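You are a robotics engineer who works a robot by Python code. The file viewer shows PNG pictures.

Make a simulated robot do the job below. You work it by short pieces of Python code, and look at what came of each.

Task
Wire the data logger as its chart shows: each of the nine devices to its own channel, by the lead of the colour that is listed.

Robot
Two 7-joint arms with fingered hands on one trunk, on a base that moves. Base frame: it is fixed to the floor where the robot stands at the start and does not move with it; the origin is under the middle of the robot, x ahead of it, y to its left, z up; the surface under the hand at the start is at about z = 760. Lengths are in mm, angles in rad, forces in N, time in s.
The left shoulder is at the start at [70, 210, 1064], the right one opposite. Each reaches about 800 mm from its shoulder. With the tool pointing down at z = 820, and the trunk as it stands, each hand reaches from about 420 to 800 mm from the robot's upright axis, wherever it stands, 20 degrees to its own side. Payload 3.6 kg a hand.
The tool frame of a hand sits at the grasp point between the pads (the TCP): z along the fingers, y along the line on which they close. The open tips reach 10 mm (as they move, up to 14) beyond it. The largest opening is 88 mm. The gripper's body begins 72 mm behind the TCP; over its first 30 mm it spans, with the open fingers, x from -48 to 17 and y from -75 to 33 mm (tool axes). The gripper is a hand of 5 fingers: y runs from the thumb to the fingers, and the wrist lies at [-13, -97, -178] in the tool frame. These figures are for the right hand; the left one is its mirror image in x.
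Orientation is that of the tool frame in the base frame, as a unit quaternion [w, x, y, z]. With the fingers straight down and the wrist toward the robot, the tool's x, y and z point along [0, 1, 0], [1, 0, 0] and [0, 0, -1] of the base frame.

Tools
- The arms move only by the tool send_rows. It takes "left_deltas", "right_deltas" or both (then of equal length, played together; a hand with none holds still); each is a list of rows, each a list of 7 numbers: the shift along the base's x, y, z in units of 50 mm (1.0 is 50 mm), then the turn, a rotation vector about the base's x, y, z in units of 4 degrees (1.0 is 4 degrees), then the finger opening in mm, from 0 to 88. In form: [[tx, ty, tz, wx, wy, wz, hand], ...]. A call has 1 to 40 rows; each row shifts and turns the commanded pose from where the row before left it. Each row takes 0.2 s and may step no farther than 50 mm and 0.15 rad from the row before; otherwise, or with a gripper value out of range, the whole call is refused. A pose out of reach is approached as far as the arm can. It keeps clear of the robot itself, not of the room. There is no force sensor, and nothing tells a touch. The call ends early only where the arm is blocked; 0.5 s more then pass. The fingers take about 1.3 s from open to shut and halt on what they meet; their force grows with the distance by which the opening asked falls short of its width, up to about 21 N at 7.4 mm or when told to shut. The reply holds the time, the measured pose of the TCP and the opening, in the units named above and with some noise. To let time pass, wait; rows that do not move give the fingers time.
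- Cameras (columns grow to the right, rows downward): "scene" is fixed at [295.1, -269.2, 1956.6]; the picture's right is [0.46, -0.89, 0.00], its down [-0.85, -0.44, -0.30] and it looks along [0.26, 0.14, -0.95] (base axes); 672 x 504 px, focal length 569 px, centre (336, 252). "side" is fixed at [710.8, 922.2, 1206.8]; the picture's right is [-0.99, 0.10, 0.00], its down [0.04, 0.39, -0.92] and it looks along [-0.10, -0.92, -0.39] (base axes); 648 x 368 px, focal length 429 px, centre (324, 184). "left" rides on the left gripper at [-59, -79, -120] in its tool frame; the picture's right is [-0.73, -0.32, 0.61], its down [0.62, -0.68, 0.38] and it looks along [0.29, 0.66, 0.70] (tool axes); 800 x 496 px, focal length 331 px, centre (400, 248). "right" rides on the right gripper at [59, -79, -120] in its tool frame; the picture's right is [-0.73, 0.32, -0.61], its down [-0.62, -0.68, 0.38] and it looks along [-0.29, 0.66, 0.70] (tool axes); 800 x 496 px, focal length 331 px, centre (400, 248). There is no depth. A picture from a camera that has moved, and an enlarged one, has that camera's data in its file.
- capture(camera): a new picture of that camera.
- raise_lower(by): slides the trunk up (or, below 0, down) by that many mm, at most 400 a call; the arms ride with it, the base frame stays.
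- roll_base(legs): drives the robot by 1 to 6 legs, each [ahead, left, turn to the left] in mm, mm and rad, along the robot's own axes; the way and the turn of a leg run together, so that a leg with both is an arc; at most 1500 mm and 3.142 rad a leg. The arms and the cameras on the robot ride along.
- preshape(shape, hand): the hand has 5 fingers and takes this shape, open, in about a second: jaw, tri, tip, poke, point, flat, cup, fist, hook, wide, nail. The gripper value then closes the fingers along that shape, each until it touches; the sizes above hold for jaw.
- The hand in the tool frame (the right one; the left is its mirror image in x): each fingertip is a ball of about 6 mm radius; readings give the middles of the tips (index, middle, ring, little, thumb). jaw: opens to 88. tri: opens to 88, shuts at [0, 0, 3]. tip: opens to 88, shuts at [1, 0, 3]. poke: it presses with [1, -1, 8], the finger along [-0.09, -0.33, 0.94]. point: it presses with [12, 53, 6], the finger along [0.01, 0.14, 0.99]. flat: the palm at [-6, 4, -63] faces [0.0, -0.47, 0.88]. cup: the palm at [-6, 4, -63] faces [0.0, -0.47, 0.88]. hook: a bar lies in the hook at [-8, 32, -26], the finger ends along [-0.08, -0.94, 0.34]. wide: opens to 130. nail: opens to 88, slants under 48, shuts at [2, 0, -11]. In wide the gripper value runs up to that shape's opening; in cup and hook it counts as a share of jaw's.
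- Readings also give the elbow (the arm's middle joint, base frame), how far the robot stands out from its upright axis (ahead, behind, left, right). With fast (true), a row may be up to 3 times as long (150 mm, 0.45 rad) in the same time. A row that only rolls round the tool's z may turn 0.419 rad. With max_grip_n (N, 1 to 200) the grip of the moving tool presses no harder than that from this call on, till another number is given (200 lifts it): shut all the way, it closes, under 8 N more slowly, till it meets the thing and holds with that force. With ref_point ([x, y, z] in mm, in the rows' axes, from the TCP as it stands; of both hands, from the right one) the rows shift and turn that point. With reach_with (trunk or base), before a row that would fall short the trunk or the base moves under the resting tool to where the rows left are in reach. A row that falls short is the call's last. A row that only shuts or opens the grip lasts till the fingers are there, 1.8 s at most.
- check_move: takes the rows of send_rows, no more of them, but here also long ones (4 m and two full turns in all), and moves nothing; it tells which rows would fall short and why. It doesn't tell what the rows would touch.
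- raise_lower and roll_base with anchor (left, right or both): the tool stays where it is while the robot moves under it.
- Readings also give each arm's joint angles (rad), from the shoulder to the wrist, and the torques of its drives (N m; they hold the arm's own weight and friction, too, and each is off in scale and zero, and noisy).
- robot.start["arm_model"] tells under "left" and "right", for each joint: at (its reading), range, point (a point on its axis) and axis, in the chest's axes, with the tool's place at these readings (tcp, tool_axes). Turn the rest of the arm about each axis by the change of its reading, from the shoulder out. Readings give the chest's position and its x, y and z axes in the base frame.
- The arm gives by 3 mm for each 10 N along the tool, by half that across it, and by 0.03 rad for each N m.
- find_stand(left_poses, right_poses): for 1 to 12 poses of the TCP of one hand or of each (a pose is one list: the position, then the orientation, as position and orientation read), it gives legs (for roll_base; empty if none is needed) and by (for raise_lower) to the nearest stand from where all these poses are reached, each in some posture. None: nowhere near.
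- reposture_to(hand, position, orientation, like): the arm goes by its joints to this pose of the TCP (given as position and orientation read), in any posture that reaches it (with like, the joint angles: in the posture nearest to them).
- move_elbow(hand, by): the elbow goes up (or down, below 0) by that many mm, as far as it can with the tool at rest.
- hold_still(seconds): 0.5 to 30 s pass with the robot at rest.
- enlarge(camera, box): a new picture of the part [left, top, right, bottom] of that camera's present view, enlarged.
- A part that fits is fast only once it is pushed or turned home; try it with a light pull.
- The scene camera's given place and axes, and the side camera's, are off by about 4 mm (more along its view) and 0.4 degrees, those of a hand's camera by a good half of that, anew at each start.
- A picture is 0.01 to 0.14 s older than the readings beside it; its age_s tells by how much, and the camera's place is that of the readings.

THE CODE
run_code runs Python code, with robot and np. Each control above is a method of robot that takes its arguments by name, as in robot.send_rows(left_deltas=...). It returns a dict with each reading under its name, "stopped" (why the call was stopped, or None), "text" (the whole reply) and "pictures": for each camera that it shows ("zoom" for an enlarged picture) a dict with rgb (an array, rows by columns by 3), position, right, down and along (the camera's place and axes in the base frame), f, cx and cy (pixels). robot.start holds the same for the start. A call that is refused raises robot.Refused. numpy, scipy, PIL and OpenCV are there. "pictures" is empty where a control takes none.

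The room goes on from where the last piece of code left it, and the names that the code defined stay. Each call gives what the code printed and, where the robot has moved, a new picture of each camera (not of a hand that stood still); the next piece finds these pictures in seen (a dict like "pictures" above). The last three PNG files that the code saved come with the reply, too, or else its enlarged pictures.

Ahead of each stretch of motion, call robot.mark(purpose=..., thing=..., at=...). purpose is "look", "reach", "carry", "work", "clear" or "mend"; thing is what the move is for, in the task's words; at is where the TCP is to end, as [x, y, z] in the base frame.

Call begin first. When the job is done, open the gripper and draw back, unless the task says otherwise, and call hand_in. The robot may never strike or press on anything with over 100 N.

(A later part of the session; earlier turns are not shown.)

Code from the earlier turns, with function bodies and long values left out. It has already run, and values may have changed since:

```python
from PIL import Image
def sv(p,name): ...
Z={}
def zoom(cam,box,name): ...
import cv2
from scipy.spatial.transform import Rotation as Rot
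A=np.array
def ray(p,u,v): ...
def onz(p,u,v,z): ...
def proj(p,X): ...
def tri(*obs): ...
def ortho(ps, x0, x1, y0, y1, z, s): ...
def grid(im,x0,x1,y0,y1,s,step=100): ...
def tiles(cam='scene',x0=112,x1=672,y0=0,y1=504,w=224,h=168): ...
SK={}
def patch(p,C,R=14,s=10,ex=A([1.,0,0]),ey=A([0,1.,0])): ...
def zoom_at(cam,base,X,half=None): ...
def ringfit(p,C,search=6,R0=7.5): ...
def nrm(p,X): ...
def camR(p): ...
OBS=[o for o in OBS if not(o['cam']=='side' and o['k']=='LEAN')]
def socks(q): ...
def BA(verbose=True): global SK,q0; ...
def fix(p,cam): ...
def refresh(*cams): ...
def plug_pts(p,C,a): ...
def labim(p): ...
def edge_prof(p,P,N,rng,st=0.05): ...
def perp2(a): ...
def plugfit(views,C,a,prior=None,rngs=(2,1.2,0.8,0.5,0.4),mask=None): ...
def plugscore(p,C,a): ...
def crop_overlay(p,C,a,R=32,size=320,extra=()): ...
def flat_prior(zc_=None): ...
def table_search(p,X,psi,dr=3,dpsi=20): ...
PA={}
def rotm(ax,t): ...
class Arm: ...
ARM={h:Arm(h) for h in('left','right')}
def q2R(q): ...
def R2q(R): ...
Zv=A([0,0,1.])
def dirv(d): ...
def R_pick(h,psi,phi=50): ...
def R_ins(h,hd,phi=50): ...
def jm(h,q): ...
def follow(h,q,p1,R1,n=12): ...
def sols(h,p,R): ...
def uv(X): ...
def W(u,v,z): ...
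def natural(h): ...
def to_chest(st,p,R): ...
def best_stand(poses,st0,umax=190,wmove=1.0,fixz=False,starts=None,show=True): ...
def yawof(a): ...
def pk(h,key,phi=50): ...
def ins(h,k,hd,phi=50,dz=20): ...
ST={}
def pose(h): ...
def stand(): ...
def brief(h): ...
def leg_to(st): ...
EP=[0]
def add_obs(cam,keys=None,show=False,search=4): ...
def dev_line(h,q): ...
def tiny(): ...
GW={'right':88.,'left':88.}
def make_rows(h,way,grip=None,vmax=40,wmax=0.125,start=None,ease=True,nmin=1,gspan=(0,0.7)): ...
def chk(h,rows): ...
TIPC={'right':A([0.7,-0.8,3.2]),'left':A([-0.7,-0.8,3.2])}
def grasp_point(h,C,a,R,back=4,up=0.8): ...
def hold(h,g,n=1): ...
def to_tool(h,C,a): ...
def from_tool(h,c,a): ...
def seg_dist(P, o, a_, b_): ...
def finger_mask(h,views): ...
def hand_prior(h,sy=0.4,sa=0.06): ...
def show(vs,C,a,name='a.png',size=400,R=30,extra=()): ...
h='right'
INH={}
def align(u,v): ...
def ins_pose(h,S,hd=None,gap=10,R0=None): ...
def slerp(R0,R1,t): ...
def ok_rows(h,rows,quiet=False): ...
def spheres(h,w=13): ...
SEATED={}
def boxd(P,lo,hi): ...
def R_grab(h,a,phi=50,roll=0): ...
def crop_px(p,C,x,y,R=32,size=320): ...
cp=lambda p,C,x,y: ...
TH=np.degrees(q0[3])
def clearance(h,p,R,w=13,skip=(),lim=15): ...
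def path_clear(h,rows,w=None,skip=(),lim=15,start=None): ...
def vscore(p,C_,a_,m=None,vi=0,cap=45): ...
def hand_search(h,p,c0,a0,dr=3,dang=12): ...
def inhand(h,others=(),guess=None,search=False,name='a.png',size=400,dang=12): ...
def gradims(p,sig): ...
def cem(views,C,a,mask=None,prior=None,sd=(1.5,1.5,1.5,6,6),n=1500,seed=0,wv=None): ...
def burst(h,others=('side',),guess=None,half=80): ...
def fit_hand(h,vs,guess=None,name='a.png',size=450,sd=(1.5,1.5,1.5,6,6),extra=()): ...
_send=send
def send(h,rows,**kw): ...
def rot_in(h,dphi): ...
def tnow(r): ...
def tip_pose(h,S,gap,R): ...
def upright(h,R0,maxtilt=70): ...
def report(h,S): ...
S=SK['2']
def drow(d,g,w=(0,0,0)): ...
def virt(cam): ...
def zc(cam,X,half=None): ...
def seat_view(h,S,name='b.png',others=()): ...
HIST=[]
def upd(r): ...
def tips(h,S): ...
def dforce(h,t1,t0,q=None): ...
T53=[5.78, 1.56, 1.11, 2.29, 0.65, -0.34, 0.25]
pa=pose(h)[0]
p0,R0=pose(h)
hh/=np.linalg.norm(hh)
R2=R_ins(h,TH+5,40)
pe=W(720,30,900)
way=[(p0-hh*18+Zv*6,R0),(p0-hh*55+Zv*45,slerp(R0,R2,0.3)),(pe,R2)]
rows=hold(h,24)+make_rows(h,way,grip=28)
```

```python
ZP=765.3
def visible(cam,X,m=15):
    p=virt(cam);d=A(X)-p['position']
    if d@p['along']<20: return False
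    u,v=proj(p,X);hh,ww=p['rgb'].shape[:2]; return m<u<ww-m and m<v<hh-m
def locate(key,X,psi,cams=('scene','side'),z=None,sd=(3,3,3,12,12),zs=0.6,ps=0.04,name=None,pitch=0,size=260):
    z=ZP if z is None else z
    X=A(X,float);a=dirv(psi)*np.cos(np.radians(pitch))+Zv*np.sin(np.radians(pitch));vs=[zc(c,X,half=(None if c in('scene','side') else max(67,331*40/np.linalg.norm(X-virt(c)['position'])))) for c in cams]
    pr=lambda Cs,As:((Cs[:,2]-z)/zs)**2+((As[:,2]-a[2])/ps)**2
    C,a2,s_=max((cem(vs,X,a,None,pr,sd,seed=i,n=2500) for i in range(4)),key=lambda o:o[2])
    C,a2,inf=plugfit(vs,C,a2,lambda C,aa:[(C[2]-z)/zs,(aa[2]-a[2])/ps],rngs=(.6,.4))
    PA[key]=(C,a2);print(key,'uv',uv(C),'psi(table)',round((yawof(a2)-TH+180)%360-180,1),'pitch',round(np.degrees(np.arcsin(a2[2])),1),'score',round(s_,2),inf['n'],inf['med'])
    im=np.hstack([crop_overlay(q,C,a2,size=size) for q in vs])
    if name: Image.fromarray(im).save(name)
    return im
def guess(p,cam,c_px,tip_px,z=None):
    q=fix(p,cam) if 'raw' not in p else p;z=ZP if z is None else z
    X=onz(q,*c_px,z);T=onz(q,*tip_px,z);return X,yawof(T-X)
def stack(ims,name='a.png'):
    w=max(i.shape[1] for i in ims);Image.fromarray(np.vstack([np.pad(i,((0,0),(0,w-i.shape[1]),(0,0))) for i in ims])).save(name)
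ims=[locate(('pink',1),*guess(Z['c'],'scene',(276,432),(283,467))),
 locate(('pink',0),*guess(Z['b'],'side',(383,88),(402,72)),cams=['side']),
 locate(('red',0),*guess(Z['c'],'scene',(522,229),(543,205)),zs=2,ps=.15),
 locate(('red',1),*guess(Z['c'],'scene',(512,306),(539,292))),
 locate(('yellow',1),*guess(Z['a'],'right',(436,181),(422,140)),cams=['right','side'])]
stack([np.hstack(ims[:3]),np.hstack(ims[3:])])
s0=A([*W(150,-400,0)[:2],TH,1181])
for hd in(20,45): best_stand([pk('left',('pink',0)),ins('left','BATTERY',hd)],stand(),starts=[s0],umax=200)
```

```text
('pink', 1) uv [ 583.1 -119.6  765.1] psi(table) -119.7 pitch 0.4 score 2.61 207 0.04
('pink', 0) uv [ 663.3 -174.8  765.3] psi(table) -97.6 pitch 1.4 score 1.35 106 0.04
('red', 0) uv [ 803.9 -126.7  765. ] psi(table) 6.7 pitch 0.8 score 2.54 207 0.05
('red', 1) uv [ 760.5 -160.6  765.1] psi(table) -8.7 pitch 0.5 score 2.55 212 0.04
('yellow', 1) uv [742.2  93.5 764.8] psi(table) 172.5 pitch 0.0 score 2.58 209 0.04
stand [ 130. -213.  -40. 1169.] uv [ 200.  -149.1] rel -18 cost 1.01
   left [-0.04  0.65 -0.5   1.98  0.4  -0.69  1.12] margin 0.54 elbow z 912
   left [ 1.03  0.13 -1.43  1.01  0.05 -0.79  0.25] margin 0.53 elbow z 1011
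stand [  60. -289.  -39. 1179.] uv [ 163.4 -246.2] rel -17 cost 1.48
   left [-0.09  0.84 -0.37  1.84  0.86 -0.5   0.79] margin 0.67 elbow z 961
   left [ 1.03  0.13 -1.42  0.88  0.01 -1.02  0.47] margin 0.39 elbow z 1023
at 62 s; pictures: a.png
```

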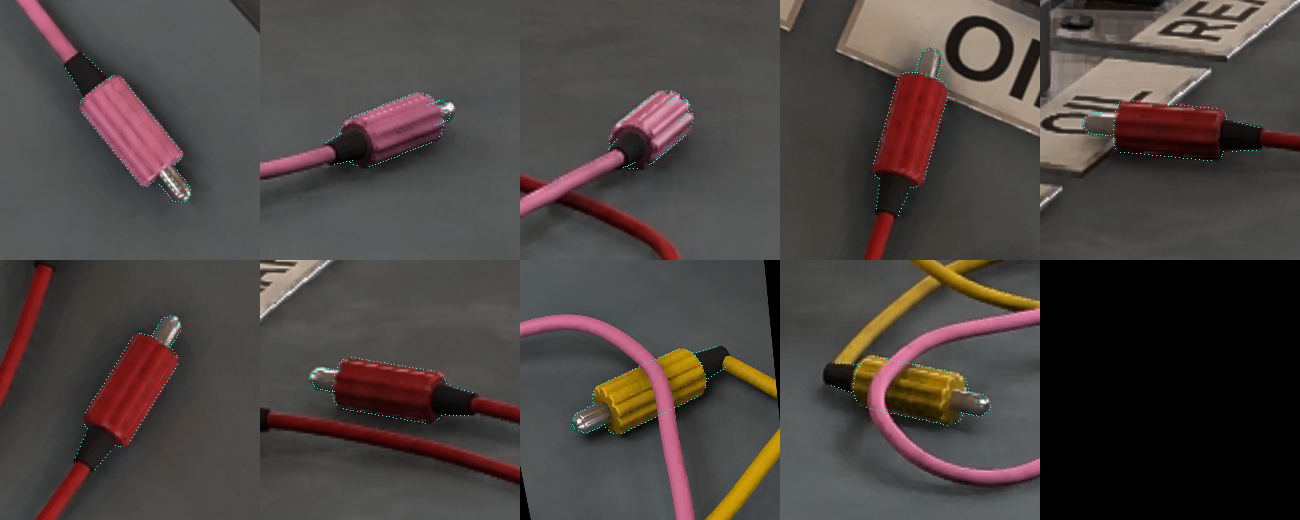

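```python
st,Q=best_stand([pk('left',('pink',0)),ins('left','BATTERY',30)],stand(),starts=[s0],umax=190,fixz=True)
h='left';C,a=PA['pink',0]
robot.mark(purpose='reach',thing='pink lead, first plug',at=C.tolist())
upd(robot.roll_base(legs=[leg_to(st)])); print(stand())
upd(robot.preshape(shape='tip',hand='left'))
s=stand();cands=[]
for dz in(110,150):
  for off in([0,0],[30,0],[40,40]):
    for dps in(0,-20):
      for phi in(30,45):
        P1=C+W(*off,dz);R1=R_pick(h,yawof(a)+dps,phi)
        q,e,P=ARM[h].ik(*to_chest(s,P1,R1),A([0.1,0.8,-0.5,2.1,0.5,-0.7,1.2]))
        if e<1: cands.append((dev_line(h,q),jm(h,q).min(),dz,off,dps,phi,P1,R1,q))
cands=[c for c in cands if c[1]>0.2]; cands.sort(key=lambda c:max(c[0],170)-c[5]*0.3-c[4]*.3)
for c in cands[:5]: print(round(c[0]),round(c[1],2),c[2:6],np.round(c[-1],2))
for c in cands[:8]:
    try:
        r=upd(robot.reposture_to(hand=h,position=c[6].tolist(),orientation=R2q(c[7]),like=c[8].tolist())); print('done',c[2:6]); break
    except robot.Refused as e: print(e)
brief(h)
```

```text
stand [  82. -308.  -31. 1179.] uv [ 190.  -255.8] rel -9 cost 1.25
   left [ 0.02  0.76 -0.49  1.85  0.86 -0.57  0.71] margin 0.67 elbow z 944
   left [ 0.96  0.13 -1.37  1.04 -0.03 -0.83  0.24] margin 0.53 elbow z 1005
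[  77.5        -305.5         -31.22619983 1180.2       ]
166 0.35 (150, [0, 0], 0, 45) [ 0.23  1.07 -0.53  2.16  0.97 -0.67  1.1 ]
159 0.52 (150, [40, 40], 0, 45) [ 0.34  1.14 -0.59  1.99  1.27 -0.59  0.85]
172 0.6 (110, [40, 40], 0, 45) [ 0.33  1.11 -0.68  1.92  1.26 -0.5   0.78]
168 0.54 (110, [0, 0], 0, 30) [ 0.33  1.15 -0.87  1.97  1.51 -0.17  0.68]
153 0.72 (110, [40, 40], 0, 30) [ 0.08  0.91 -0.33  1.79  1.7  -0.57  0.31]
done (150, [0, 0], 0, 45)
left [ 550.8 -408.2  914.9] w 86.1 q [ 0.2   1.06 -0.51  2.18  0.94 -0.68  1.11] elb [ 436.   32. 1023.] tips [-0.4, 48.3, 1.9] [0.1, -50.4, 0.9] t 68.8
at 69 s; pictures: scene, right, left, side
```

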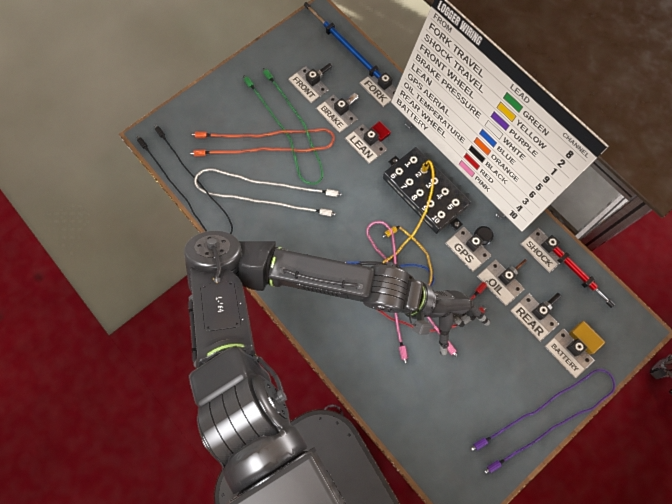

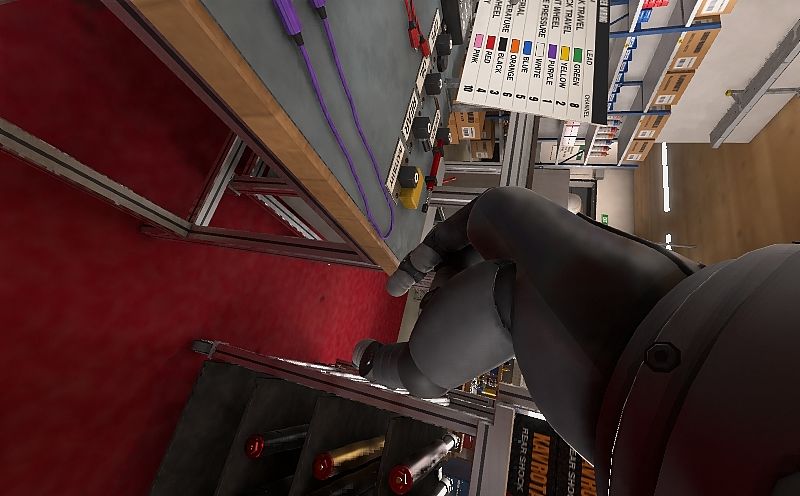

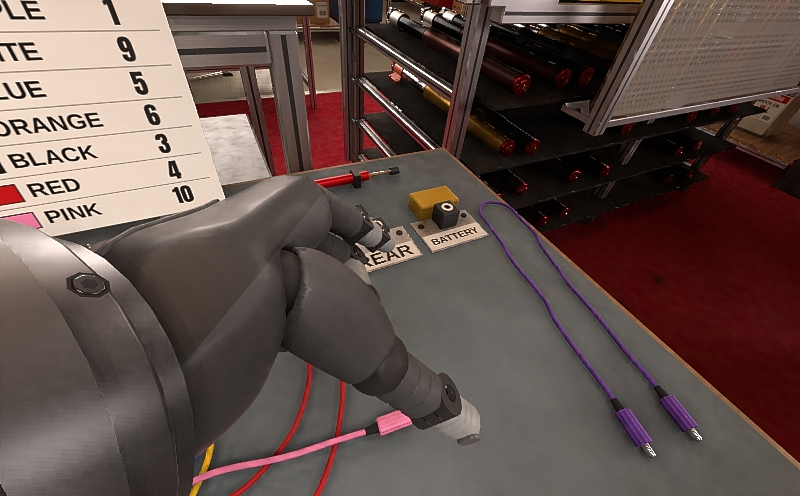

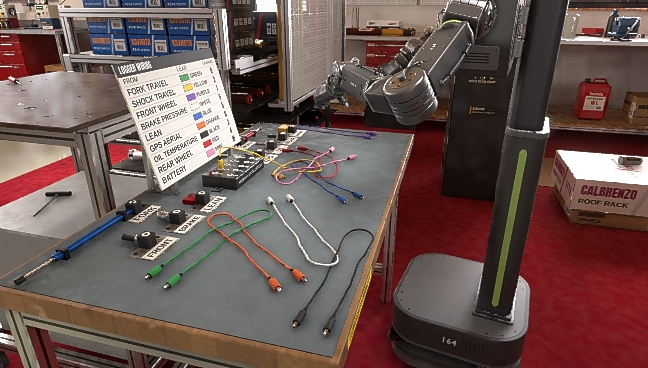

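```python
def add_obs(cam,keys=None,search=3):
    EP[0]+=1; pc=fix(virt(cam),cam); out=[]
    for k in keys or SK:
        if k in SEATED or not visible(cam,SK[k],12): continue
        d=SK[k]-pc['position']
        if -d[2]/np.linalg.norm(d)<0.25: continue
        p=zc(cam,SK[k],half=max(67,pc['f']*24/(d@pc['along'])))
        try: X,rad,res,fr=ringfit(p,SK[k],search=search)
        except Exception as e: continue
        if res<0.13 and fr>0.8 and abs(rad-7.62)<0.2:
            dd=(X-p['position']);n_=A([dd@p['right'],dd@p['down']])/(dd@p['along'])
            OBS.append(dict(cam=cam,k=k,n=n_,pos=A(p['raw']['position']),R=camR(p['raw']),ep=EP[0]));out.append((k,np.round(X-SK[k],1)[:2].tolist()))
    print(cam,out)
add_obs('left',['BATTERY']); add_obs('right',['BATTERY','REAR'])
TIPC['left']=A([-0.7,-0.3,3.3])
PLAN={}
def approach(h,key,phi=48,roll=0,back=5,via=(),w=26,hover=22,label=None,gspan=(0,0.7),go=True):
    C,a=PA[key];R=R_grab(h,a,phi,roll);G=grasp_point(h,C,a,R,back=back,up=0)
    PLAN[h]=dict(key=key,phi=phi,roll=roll,back=back,w=w)
    way=list(via)+[(G+Zv*(hover+25),R),(G+Zv*hover,R)] if via else [(G+Zv*hover,R)]
    rows=make_rows(h,way,grip=w,gspan=gspan); full=rows+[drow([0,0,-hover],w)]
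    print(len(rows),'rows; path',path_clear(h,rows),'at grasp',clearance(h,G,R,w))
    if not ok_rows(h,full) or not go: return False
    robot.mark(purpose='reach',thing=label or f'{key[0]} lead plug',at=G.tolist())
    send(h,rows); brief(h); print('err',np.round(pose(h)[0]-G-Zv*hover,2))
    return True
def relook(h,cams=(),zs=0.3,name='a.png'):
    key=PLAN[h]['key'];C,a=PA[key];vs=[zc(h,C)]+[zc(c,C) for c in cams];m=finger_mask(h,vs);z=C[2]
    C2,a2,s_=cem(vs,C,a,m,lambda Cs,As:((Cs[:,2]-z)/zs)**2+((As[:,2]-a[2])/0.02)**2,sd=(1,1,1,3,3))
    C2,a2,inf=plugfit(vs,C2,a2,lambda C_,a_:[(C_[2]-z)/zs,(a_[2]-a[2])/0.02],rngs=(.5,.4),mask=m)
    print('relook shift',uv(C2-C),'dpsi',round(yawof(a2)-yawof(a),1),'score',round(s_,2),inf['n']); show(vs,C2,a2,name,size=300); PLAN[h]['fit']=(C2,a2); return C2,a2
if approach('left',('pink',0)): add_obs('left',['BATTERY','REAR','OIL','SHOCK']); f,E,eps=BA(); relook('left')
```

```text
left [('BATTERY', [-1.4, -1.2])]
right [('BATTERY', [-2.3, 0.5]), ('REAR', [-2.5, 0.3])]
6 rows; path {} at grasp {'table': (-0.4, 0)}
left [ 555.3 -401.4  790.8] w 22.1 q [ 0.13  0.93 -0.67  1.87  0.92 -0.43  0.86] elb [412.  19. 982.] tips [-0.7, 8.7, 1.1] [-0.9, -12.6, 1.1] t 70.7
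err [0.12 0.46 1.69]
left [('BATTERY', [-1.5, 0.2]), ('REAR', [-1.3, -0.3]), ('OIL', [-0.8, -0.5]), ('SHOCK', [-1.1, -0.2])]
scene [-1.05  2.2   2.3   1.17  5.1   0.2 ] [1.38 1.31 0.71 1.08 1.09 0.57]
side [-1.08  0.32 -3.58  4.16 -0.61 -1.04] [0.95 0.77 1.13 0.47 0.7  0.77]
left [-0.61  0.85 -0.53  0.7   2.19 -1.94] [0.51 0.42 0.52 0.89 0.91 0.81]
right [ 0.82 -2.32 -2.31  0.06 -1.57 -3.48] [0.27 0.31 0.54 0.73 0.82 0.75]
logger [ 8.45972e+02 -2.15444e+02  7.93381e+02 -3.81000e-01  4.40070e+01
  3.40040e+01  7.87091e+02] [0.61 0.25 0.35 0.   0.05 0.02 0.36]
rms 0.2637452925030572 []
relook shift [-0.4 -0.9 -0. ] dpsi -2.9 score 0.59 52
at 71 s; pictures: scene, left, side, a.png
```

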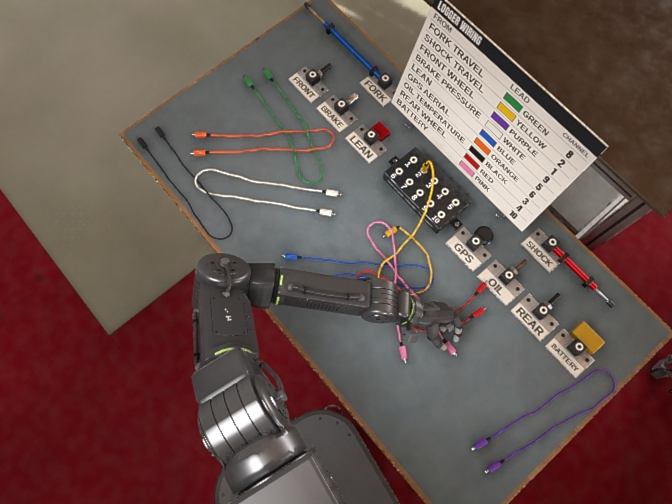

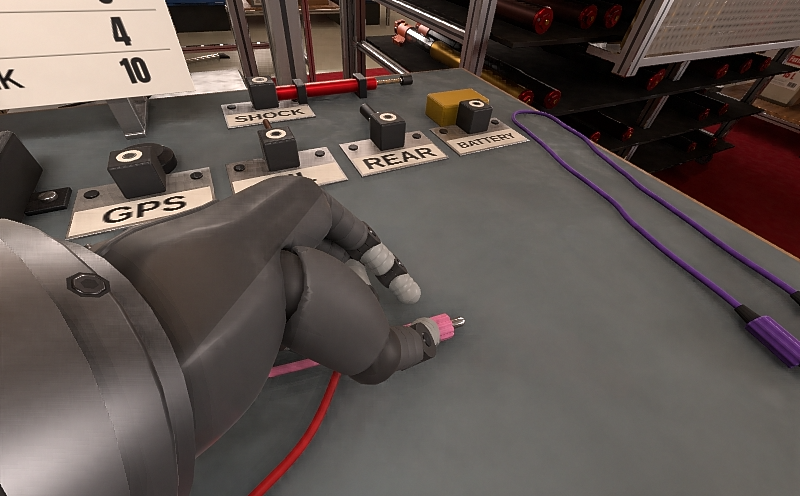

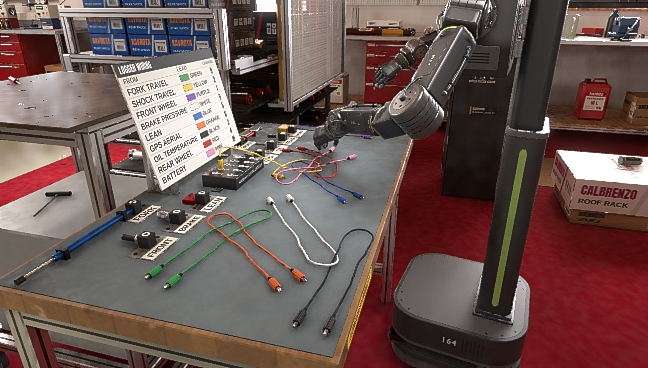

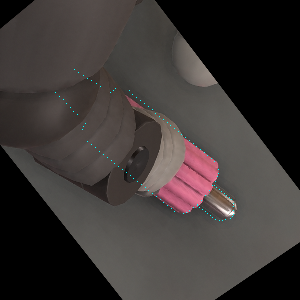

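```python
def grasp(h,force=8,C=None,a=None,dz=-0.3):
    P=PLAN[h]
    if C is None: C,a=P.get('fit',PA[P['key']])
    R=R_grab(h,a,P['phi'],P['roll']);G=grasp_point(h,C,a,R,back=P['back'],up=dz)
    send(h,make_rows(h,[(G,R)],vmax=10,grip=P['w'])+hold(h,P['w']))
    e=G-pose(h)[0];print('descent err',np.round(-e,2),ST[h+'_fingertips'][0],ST[h+'_fingertips'][4])
    rows=[drow(e,P['w'])] if abs(e[2])>0.8 else []
    send(h,rows+hold(h,0),max_grip_n=force); print('closed err',np.round(pose(h)[0]-G,2),'w',ST[h+'_gripper_width'])
    INH[h]=to_tool(h,C,a)
C,a=PA['pink',0];C2,a2=PLAN[h]['fit']
grasp('left',8,(C+C2)/2,a)
vs=burst(h,others=('scene','side'),half=70); Cc,ac=fit_hand(h,vs,sd=(1,1,1,4,4),size=330); brief(h)
```

```text
descent err [ 0.1  -1.18  1.39] [-0.8, 17.9, 3.8] [-1.3, -20.3, 1.6]
closed err [ 1.7  -1.38  2.69] w 8.3
t 73.1 c [-2.18  0.37  9.28] phi 45.2 ay 1.2 along 4.33 out 2.85 gap 27.2 w 8.3 score 2.37 220 0.05
left [ 556.5 -403.6  769.5] w 8.3 q [ 0.13  0.9  -0.7   1.8   0.93 -0.36  0.82] elb [412.  11. 976.] tips [-1.8, 14.6, 5.3] [-0.4, -12.5, 3.1] t 73.1
at 73 s; pictures: scene, left, side, a.png
```

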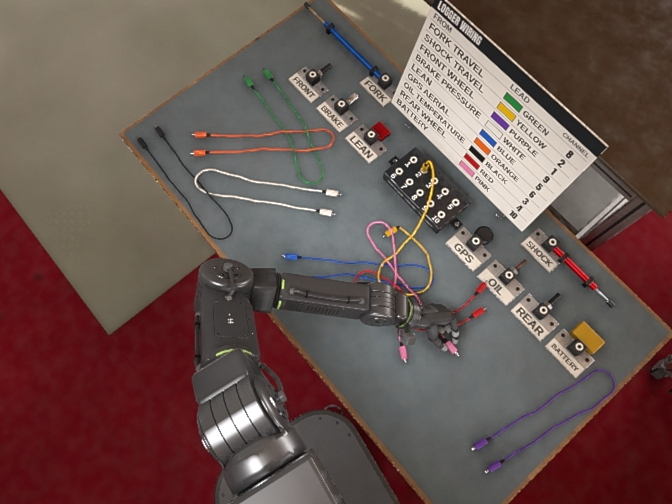

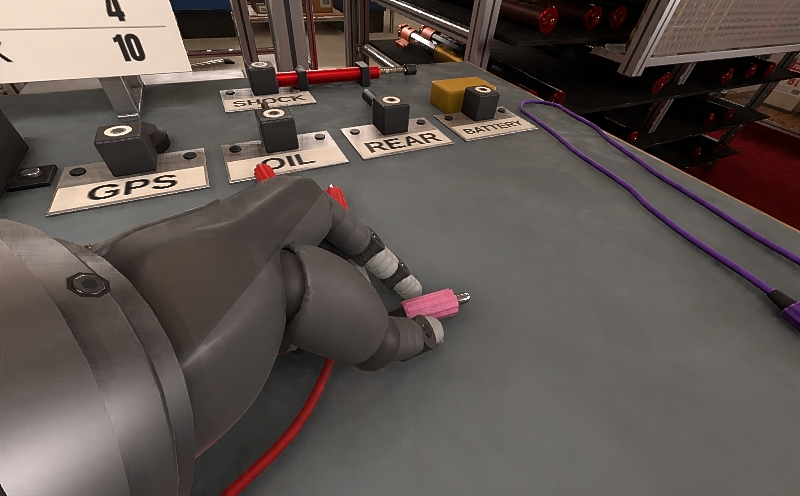

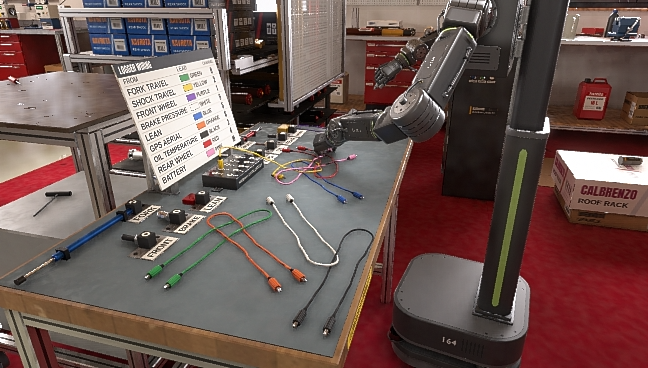

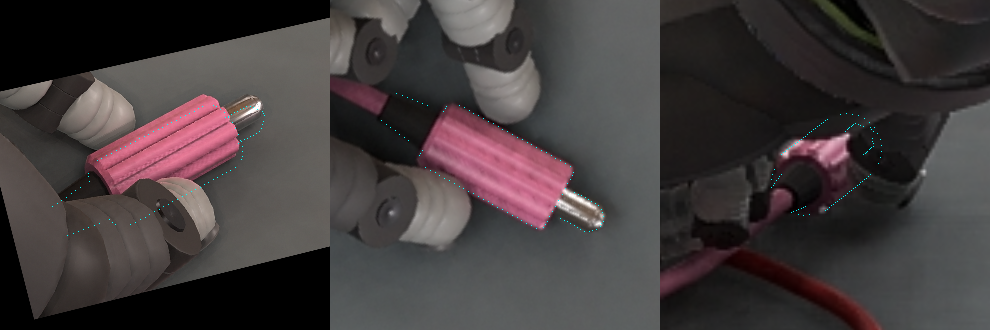

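```python
print(ST['left_fingertips'],[x['left_joint torques'] for x in HIST[-3:]],[x['left_position'] for x in HIST[-3:]])
print(dforce(h,HIST[-1]['left_joint torques'],HIST[-3]['left_joint torques']),dforce(h,HIST[-2]['left_joint torques'],HIST[-3]['left_joint torques']))
p_,R_=pose(h);F=A(ST['left_fingertips']);X=p_+F@R_.T;print(np.round(X,1))
sv(zc('side',C),'a.png');sv(zc('scene',C),'b.png');sv(zc(h,C),'c.png')
```

```text
[[-1.8, 14.6, 5.3], [6.6, -3.0, -40.6], [20.5, -6.0, -46.2], [30.9, -6.3, -52.1], [-0.4, -12.5, 3.1]] [[5.33, 4.04, 2.93, 5.65, -0.12, 0.7, -0.05], [3.89, 4.15, 0.93, 2.58, -0.31, -0.52, -0.32], [-0.16, 4.97, -1.2, 0.67, -0.49, -2.61, -0.41]] [[555.3, -401.4, 790.8], [554.9, -403.4, 768.2], [556.5, -403.6, 769.5]]
[ 4.5 -5.  12.7] [-2.3  0.9  9. ]
[[ 566.9 -415.   767.2]
 [ 569.5 -373.2  794.1]
 [ 573.7 -359.6  788.4]
 [ 579.1 -349.3  785.4]
 [ 544.4 -399.7  767.4]]
at 73 s; pictures: a.png, b.png, c.png
```

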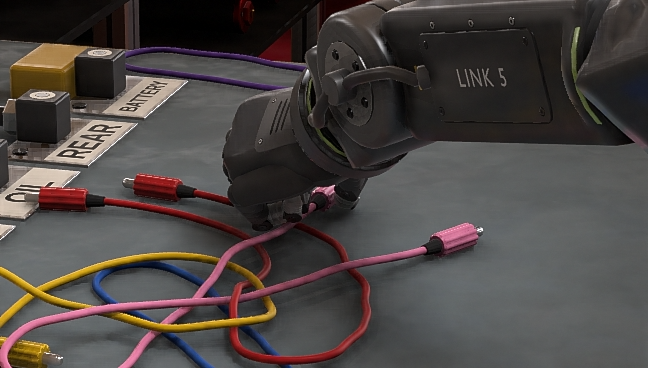

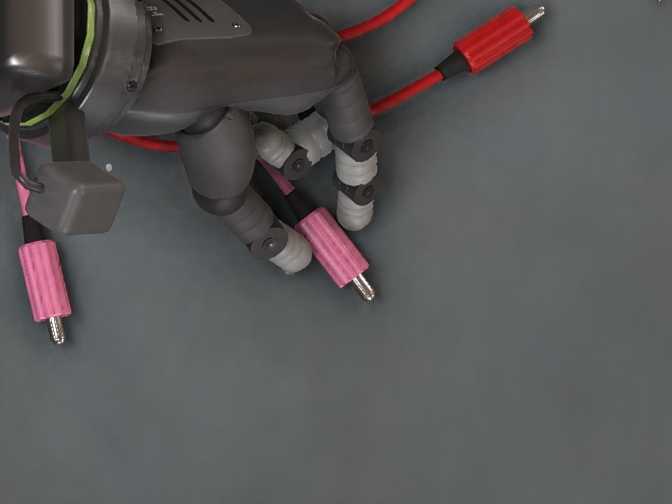

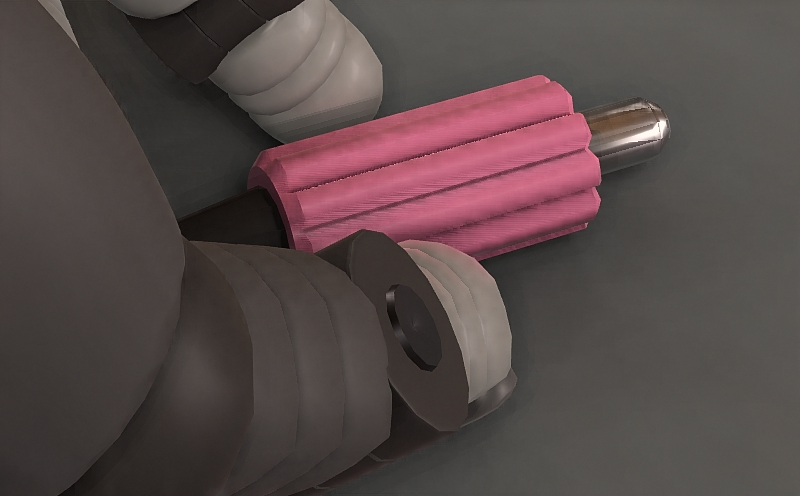

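```python
send(h,[drow([0,0,1.2],0)]*3+hold(h,0)); brief(h); print(ST['left_joint torques'])
p_,R_=pose(h);F=A(ST['left_fingertips']);print(np.round((p_+F@R_.T)[[0,4]],1))
INH[h]=to_tool(h,C,a)
vs=burst(h,others=('scene','side'),half=70); Cc,ac=fit_hand(h,vs,sd=(1,1.5,1.5,4,4),size=330); print(Cc)
```

```text
left [ 555.7 -401.5  770.3] w 0.0 q [ 0.13  0.9  -0.7   1.81  0.93 -0.37  0.82] elb [409.  12. 975.] tips [-8.6, 8.3, 5.7] [-2.3, -9.3, 3.6] t 74.2
[3.7, 4.51, 1.84, 3.83, -0.45, -0.33, -0.27]
[[ 558.  -414.4  772.2]
 [ 545.6 -400.6  769.3]]
t 74.2 c [-6.25 -1.62 11.19] phi 48.2 ay -20.1 along 5.04 out 4.07 gap 18.8 w 0.0 score 2.01 169 0.06
[ 548.32659858 -411.4274498   766.55380614]
at 74 s; pictures: scene, left, side, a.png
```

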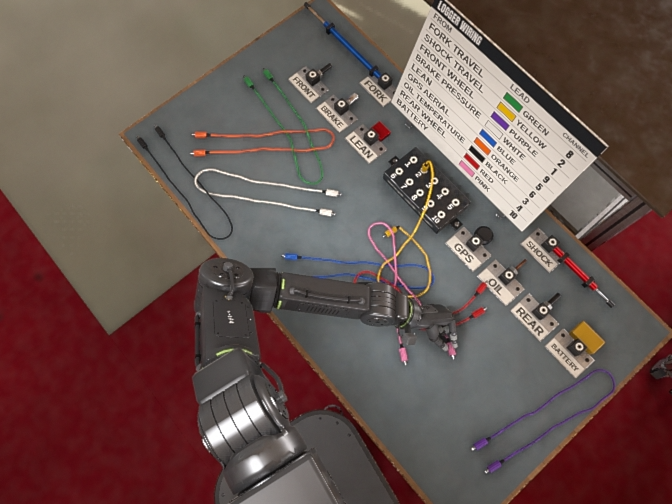

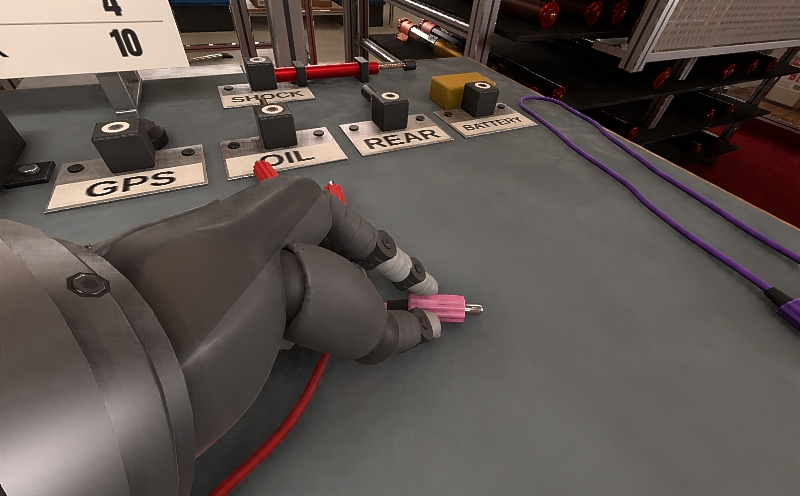

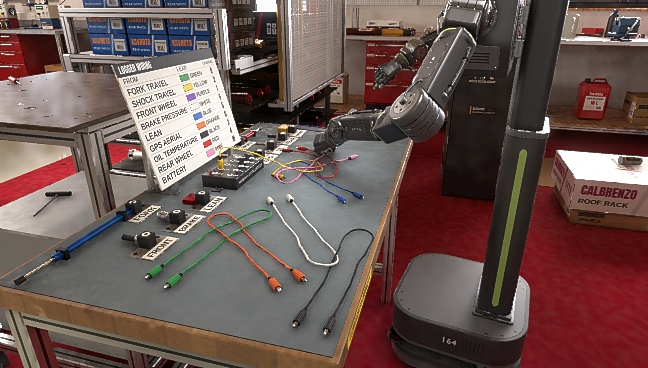

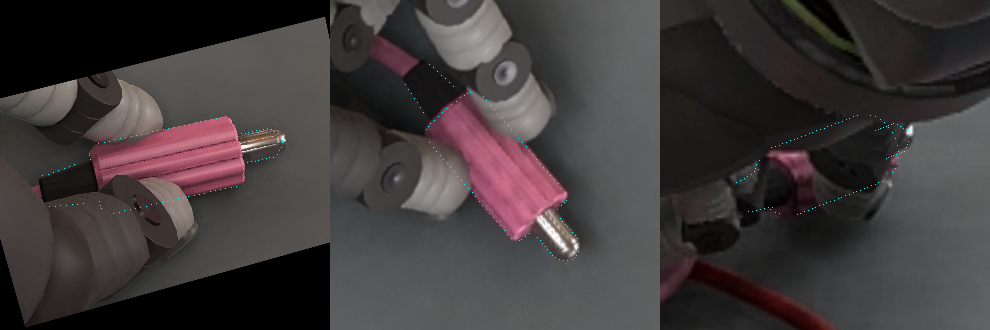

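```python
CMD={}
def send(h,rows,**kw):
    r=_send(h,rows,**kw)
    if h in CMD:
        p,R=CMD[h]
        for r_ in rows: p=p+A(r_[:3])*50;R=Rot.from_rotvec(A(r_[3:6])*np.radians(4)).as_matrix()@R
        CMD[h]=(p,R)
        if r.get('stopped') or np.linalg.norm(p-pose(h)[0])>12: print('!! off command by',np.round(pose(h)[0]-p,1),r['text'][:300])
    return r
_make_rows=make_rows
def make_rows(h,way,start=None,**kw): return _make_rows(h,way,start=start or CMD.get(h),**kw)
def err(h): return np.round(pose(h)[0]-CMD[h][0],2),np.round(np.degrees(Rot.from_matrix(pose(h)[1]@CMD[h][1].T).as_rotvec()),2)
robot.mark(purpose='mend',thing='skewed grip on the pink plug',at=C.tolist())
send(h,hold(h,28)+[drow([0,0,4],28)]*2+hold(h,28,2)); brief(h); print(ST['left_joint torques'])
CMD[h]=(pose(h)[0]+[0,0,0.4],pose(h)[1])
locate(('pink',0),Cc*[1,1,0]+Zv*ZP,yawof(ac),cams=['scene','left'],name='a.png',sd=(2,2,2,8,8));
```

```text
left [ 555.2 -401.7  776. ] w 27.1 q [ 0.12  0.91 -0.68  1.84  0.92 -0.39  0.84] elb [408.  14. 978.] tips [0.5, 19.7, 2.8] [-0.1, -19.6, 2.2] t 76.0
[6.08, 4.65, 2.69, 5.8, 0.06, 0.81, -0.09]
('pink', 0) uv [ 662.5 -175.8  765.7] psi(table) -100.7 pitch 0.6 score 2.7 204 0.04
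at 76 s; pictures: scene, left, side, a.png
```

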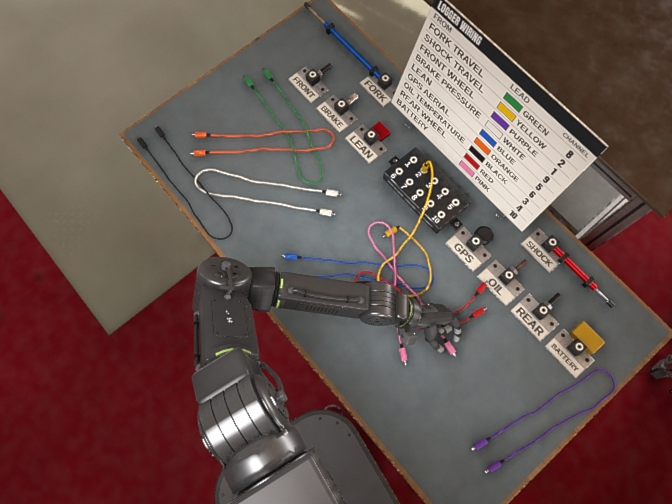

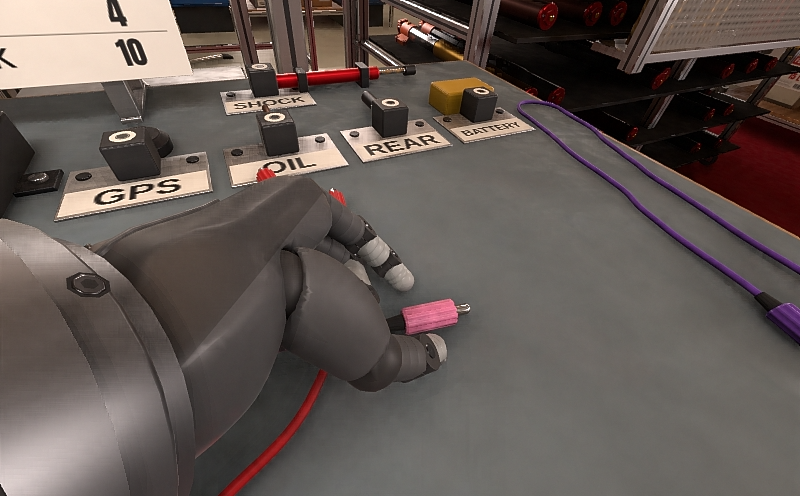

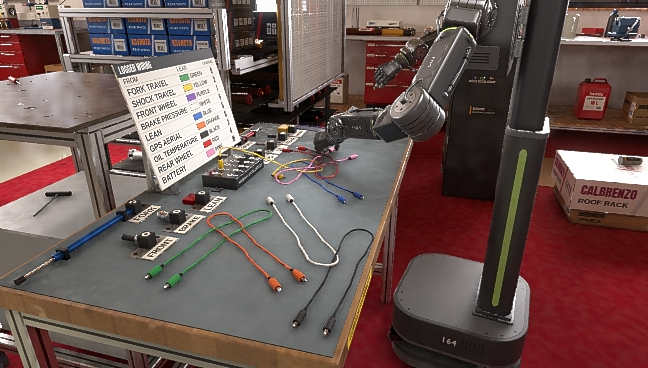

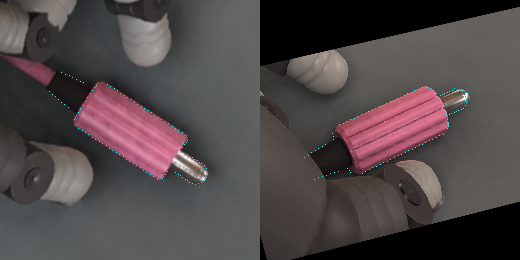

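```python
CMD[h]=(A([*CMD[h][0][:2],775.7]),CMD[h][1])
def grasp(h,force=6,C=None,a=None,dz=1.0,w=21):
    P=PLAN[h]
    if C is None: C,a=P.get('fit',PA[P['key']])
    R=R_grab(h,a,P['phi'],P['roll']);G=grasp_point(h,C,a,R,back=P['back'],up=dz)
    t0=ST[h+'_joint torques']
    send(h,make_rows(h,[(G,R)],vmax=8,grip=w,gspan=(0,.3),nmin=3)+hold(h,w)+hold(h,0),max_grip_n=force)
    p_,R_=pose(h);F=A(ST[h+'_fingertips'])
    print('closed err',err(h),'w',ST[h+'_gripper_width'],'tips',F[0],F[4],'z',np.round((p_+F@R_.T)[[0,4],2],1),'dF',dforce(h,ST[h+'_joint torques'],t0))
    INH[h]=to_tool(h,C,a)
PLAN[h].pop('fit');PLAN[h]['phi']=50
C,a=PA['pink',0];grasp(h,6,C*[1,1,0]+Zv*765.5,a*[1,1,0])
vs=burst(h,others=('scene','side'),half=70); Cc,ac=fit_hand(h,vs,sd=(1,1,1,4,4),size=330); print(Cc)
```

```text
closed err (array([-0.75,  0.46,  0.92]), array([ 0.09, -0.35, -0.07])) w 8.3 tips [-0.7  9.7  4.1] [ -0.4 -12.3   3.6] z [766.8 766.9] dF [-2.8  0.4  5.9]
t 78.0 c [-3.61 -0.46  7.62] phi 42.0 ay 3.1 along 4.89 out 0.25 gap 22.0 w 8.3 score 2.21 193 0.07
[ 549.10895531 -408.50470097  765.94572613]
at 78 s; pictures: scene, left, side, a.png
```

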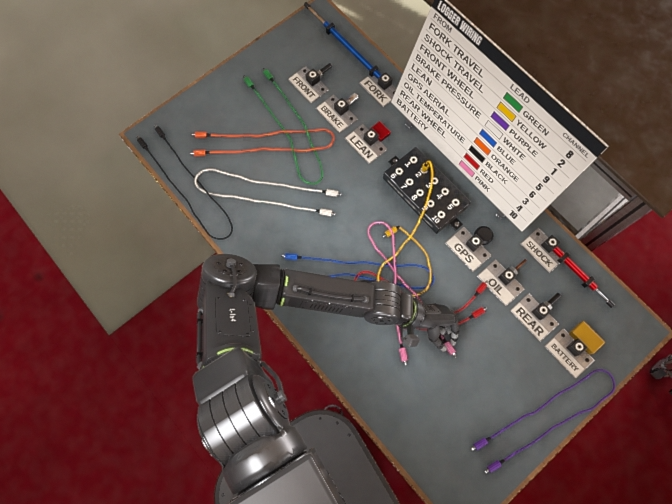

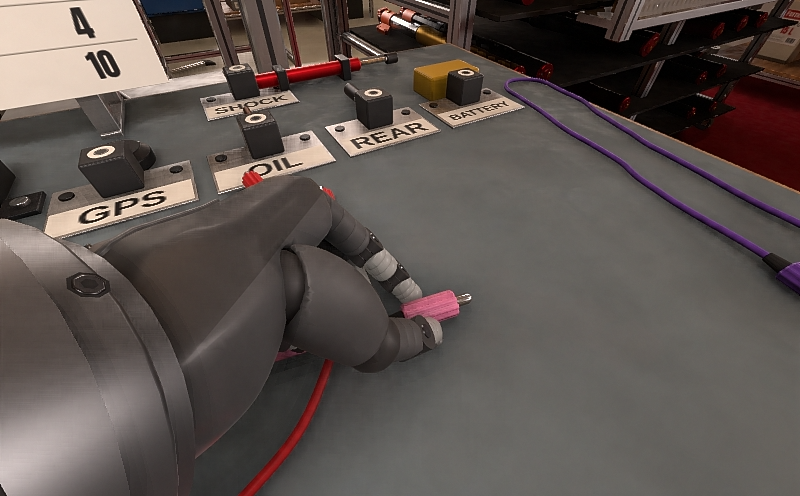

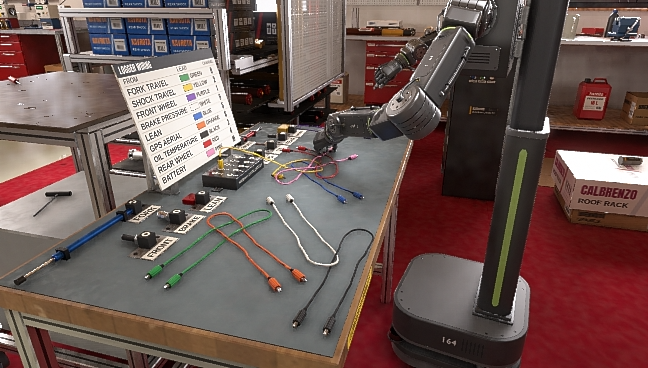

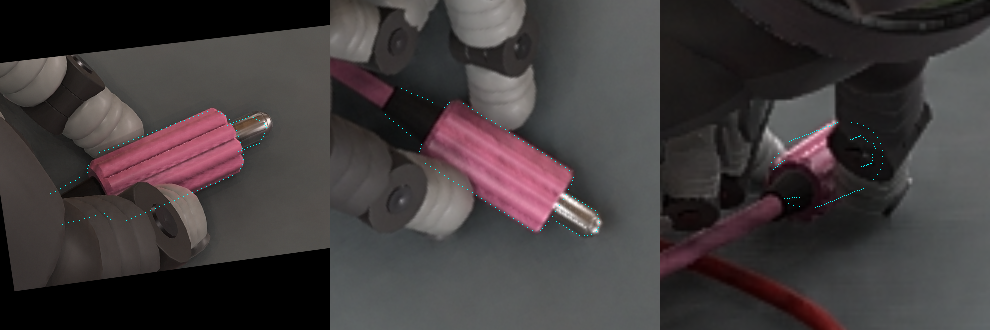

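```python
def ring_shift(p,S,maxs=2.5):
    """2-D shift (mm, across the sight line) that brings the model ring onto the pictured ring"""
    v=S-p['position'];D=np.linalg.norm(v);v/=D;e1=np.cross(v,Zv);e1/=np.linalg.norm(e1);e2=np.cross(v,e1)
    th=np.linspace(0,2*np.pi,72,endpoint=False);d=np.c_[np.cos(th),np.sin(th),0*th];ppm=p['f']/D
    g=cv2.GaussianBlur(p['rgb'].min(2).astype(np.float32),(0,0),0.8)
    sh=np.arange(-maxs,maxs+.01,0.1);O=(sh[:,None,None]*e1+sh[None,:,None]*e2).reshape(-1,3)
    def samp(r):
        U_=proj(p,S+O[:,None]+r*d[None]).astype(np.float32);return cv2.remap(g,U_[...,0],U_[...,1],cv2.INTER_LINEAR)
    sc_=np.tanh((samp(7.2)-samp(8.1))/40).mean(1)+0.5*np.tanh((samp(4.3)-samp(3.3))/40).mean(1)
    w=np.exp((sc_-sc_.max())/0.02);o=(O*w[:,None]).sum(0)/w.sum()
    return o,sc_.max()
def anchor(p,S,thr=0.35):
    o,s_=ring_shift(p,S)
    print('  ring',p['cam'],np.round(uv(o),1),round(s_,2),end=';')
    return (dict(p,position=p['position']-o),True) if s_>thr else (p,False)
def carry(h,k,hd,gap=12,zmid=845,via=None,lift=30,vmax=30,rot=(0.03,0.25),go=True):
    S=SK[k];p0,R0=CMD[h];p1,R1=ins_pose(h,S,hd,gap=gap)
    mid=via if via is not None else [(p0*0.4+p1*0.6)*[1,1,0]+Zv*zmid]
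    way=[(p0+Zv*lift+(p1-p0)*[.06,.06,0],slerp(R0,R1,rot[0]))]+[(m,slerp(R0,R1,rot[0]+(rot[1]-rot[0])*(i+1)/len(mid))) for i,m in enumerate(mid)]+[(p1+Zv*22+(mid[-1]-p1)*[.08,.08,0],slerp(R0,R1,.93)),(p1,R1)]
    rows=[drow([0,0,3],0),drow([0,0,5],0)]+make_rows(h,way,vmax=vmax,wmax=0.135,start=(p0+Zv*8,R0)); print(len(rows),'rows',path_clear(h,rows))
    if not ok_rows(h,rows) or not go: return False
    robot.mark(purpose='carry',thing=f"{PLAN[h]['key'][0]} plug to {('channel '+k) if k.isdigit() else k}",at=p1.tolist())
    send(h,rows); return True
def measure(h,S,others=('side','scene'),sd=(1,1.5,1.5,7,7),name='a.png',size=330):
    Cc,ac=from_tool(h,*INH[h]);vs=[zc(h,(Cc+S)/2+Zv*3,half=90)]+[zc(o,(Cc+S)/2) for o in others]
    vs=[anchor(p,S)[0] for p in vs];print()
    Cc,ac=fit_hand(h,vs,sd=sd,name=name,size=size,extra=[S]); return report(h,S)
INH[h]=to_tool(h,C*[1,1,0]+Zv*765.6,a*[1,1,0]);S=SK['BATTERY']
if carry(h,'BATTERY',28): brief(h); print(err(h)); measure(h,S)
```

```text
20 rows {'table': (4.8, 0, 0)}
left [ 664.2 -640.   828.1] w 0.0 q [ 0.98  0.17 -1.38  1.15  0.   -0.87  0.2 ] elb [ 485. -271. 1011.] tips [-1.5, 2.9, 2.7] [-0.5, -4.5, 2.0] t 82.9
(array([-2.06,  0.31, -0.63]), array([ 0.05, -0.35, -0.22]))
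  ring left [ 0.1  1.4 -0. ] 0.5;  ring side [0.1 0.  0. ] 0.56;  ring scene [ 0.   0.3 -0. ] 0.55;
t 82.9 c [-3.08 -1.54  5.8 ] phi 35.3 ay -12.6 along 4.08 out 0.29 gap 7.5 w 0.0 score 1.25 120 0.07
tip-socket u,v,z [-1.5   7.69 14.26] tilt u,v [ 7.1 18.1]
at 83 s; pictures: scene, left, side, a.png
```

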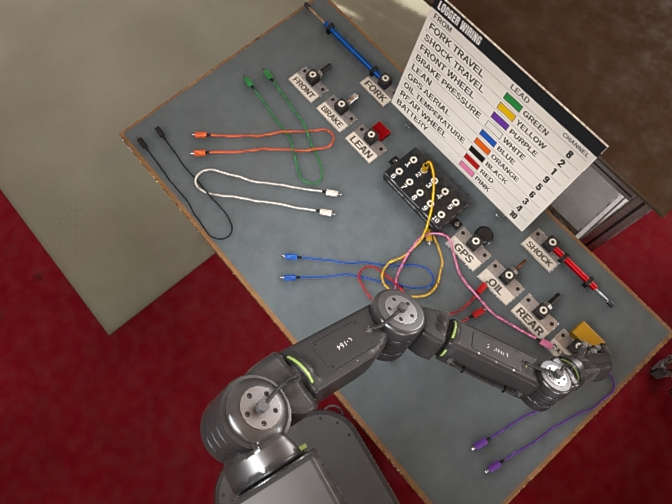

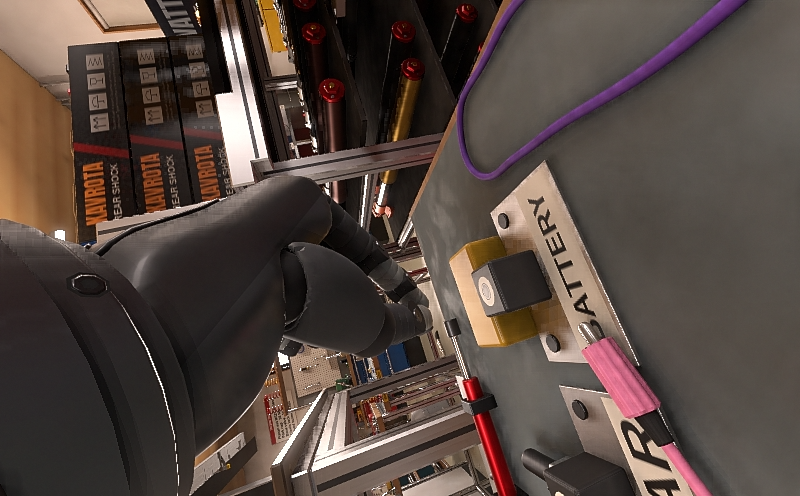

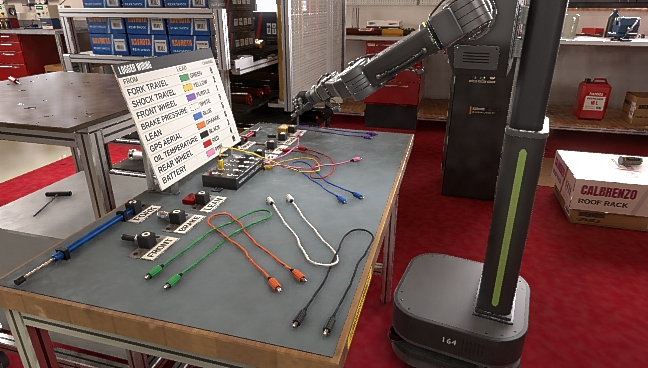

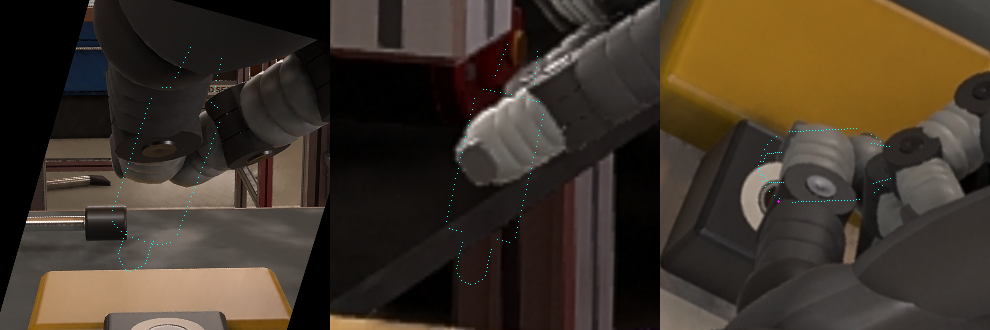

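```python
zoom('scene',[345,205,505,325],'a'); zoom('side',[255,130,375,198],'b'); zoom('scene',[480,290,592,374],'c')
```

```text
at 83 s; pictures: a.png, b.png, c.png
```

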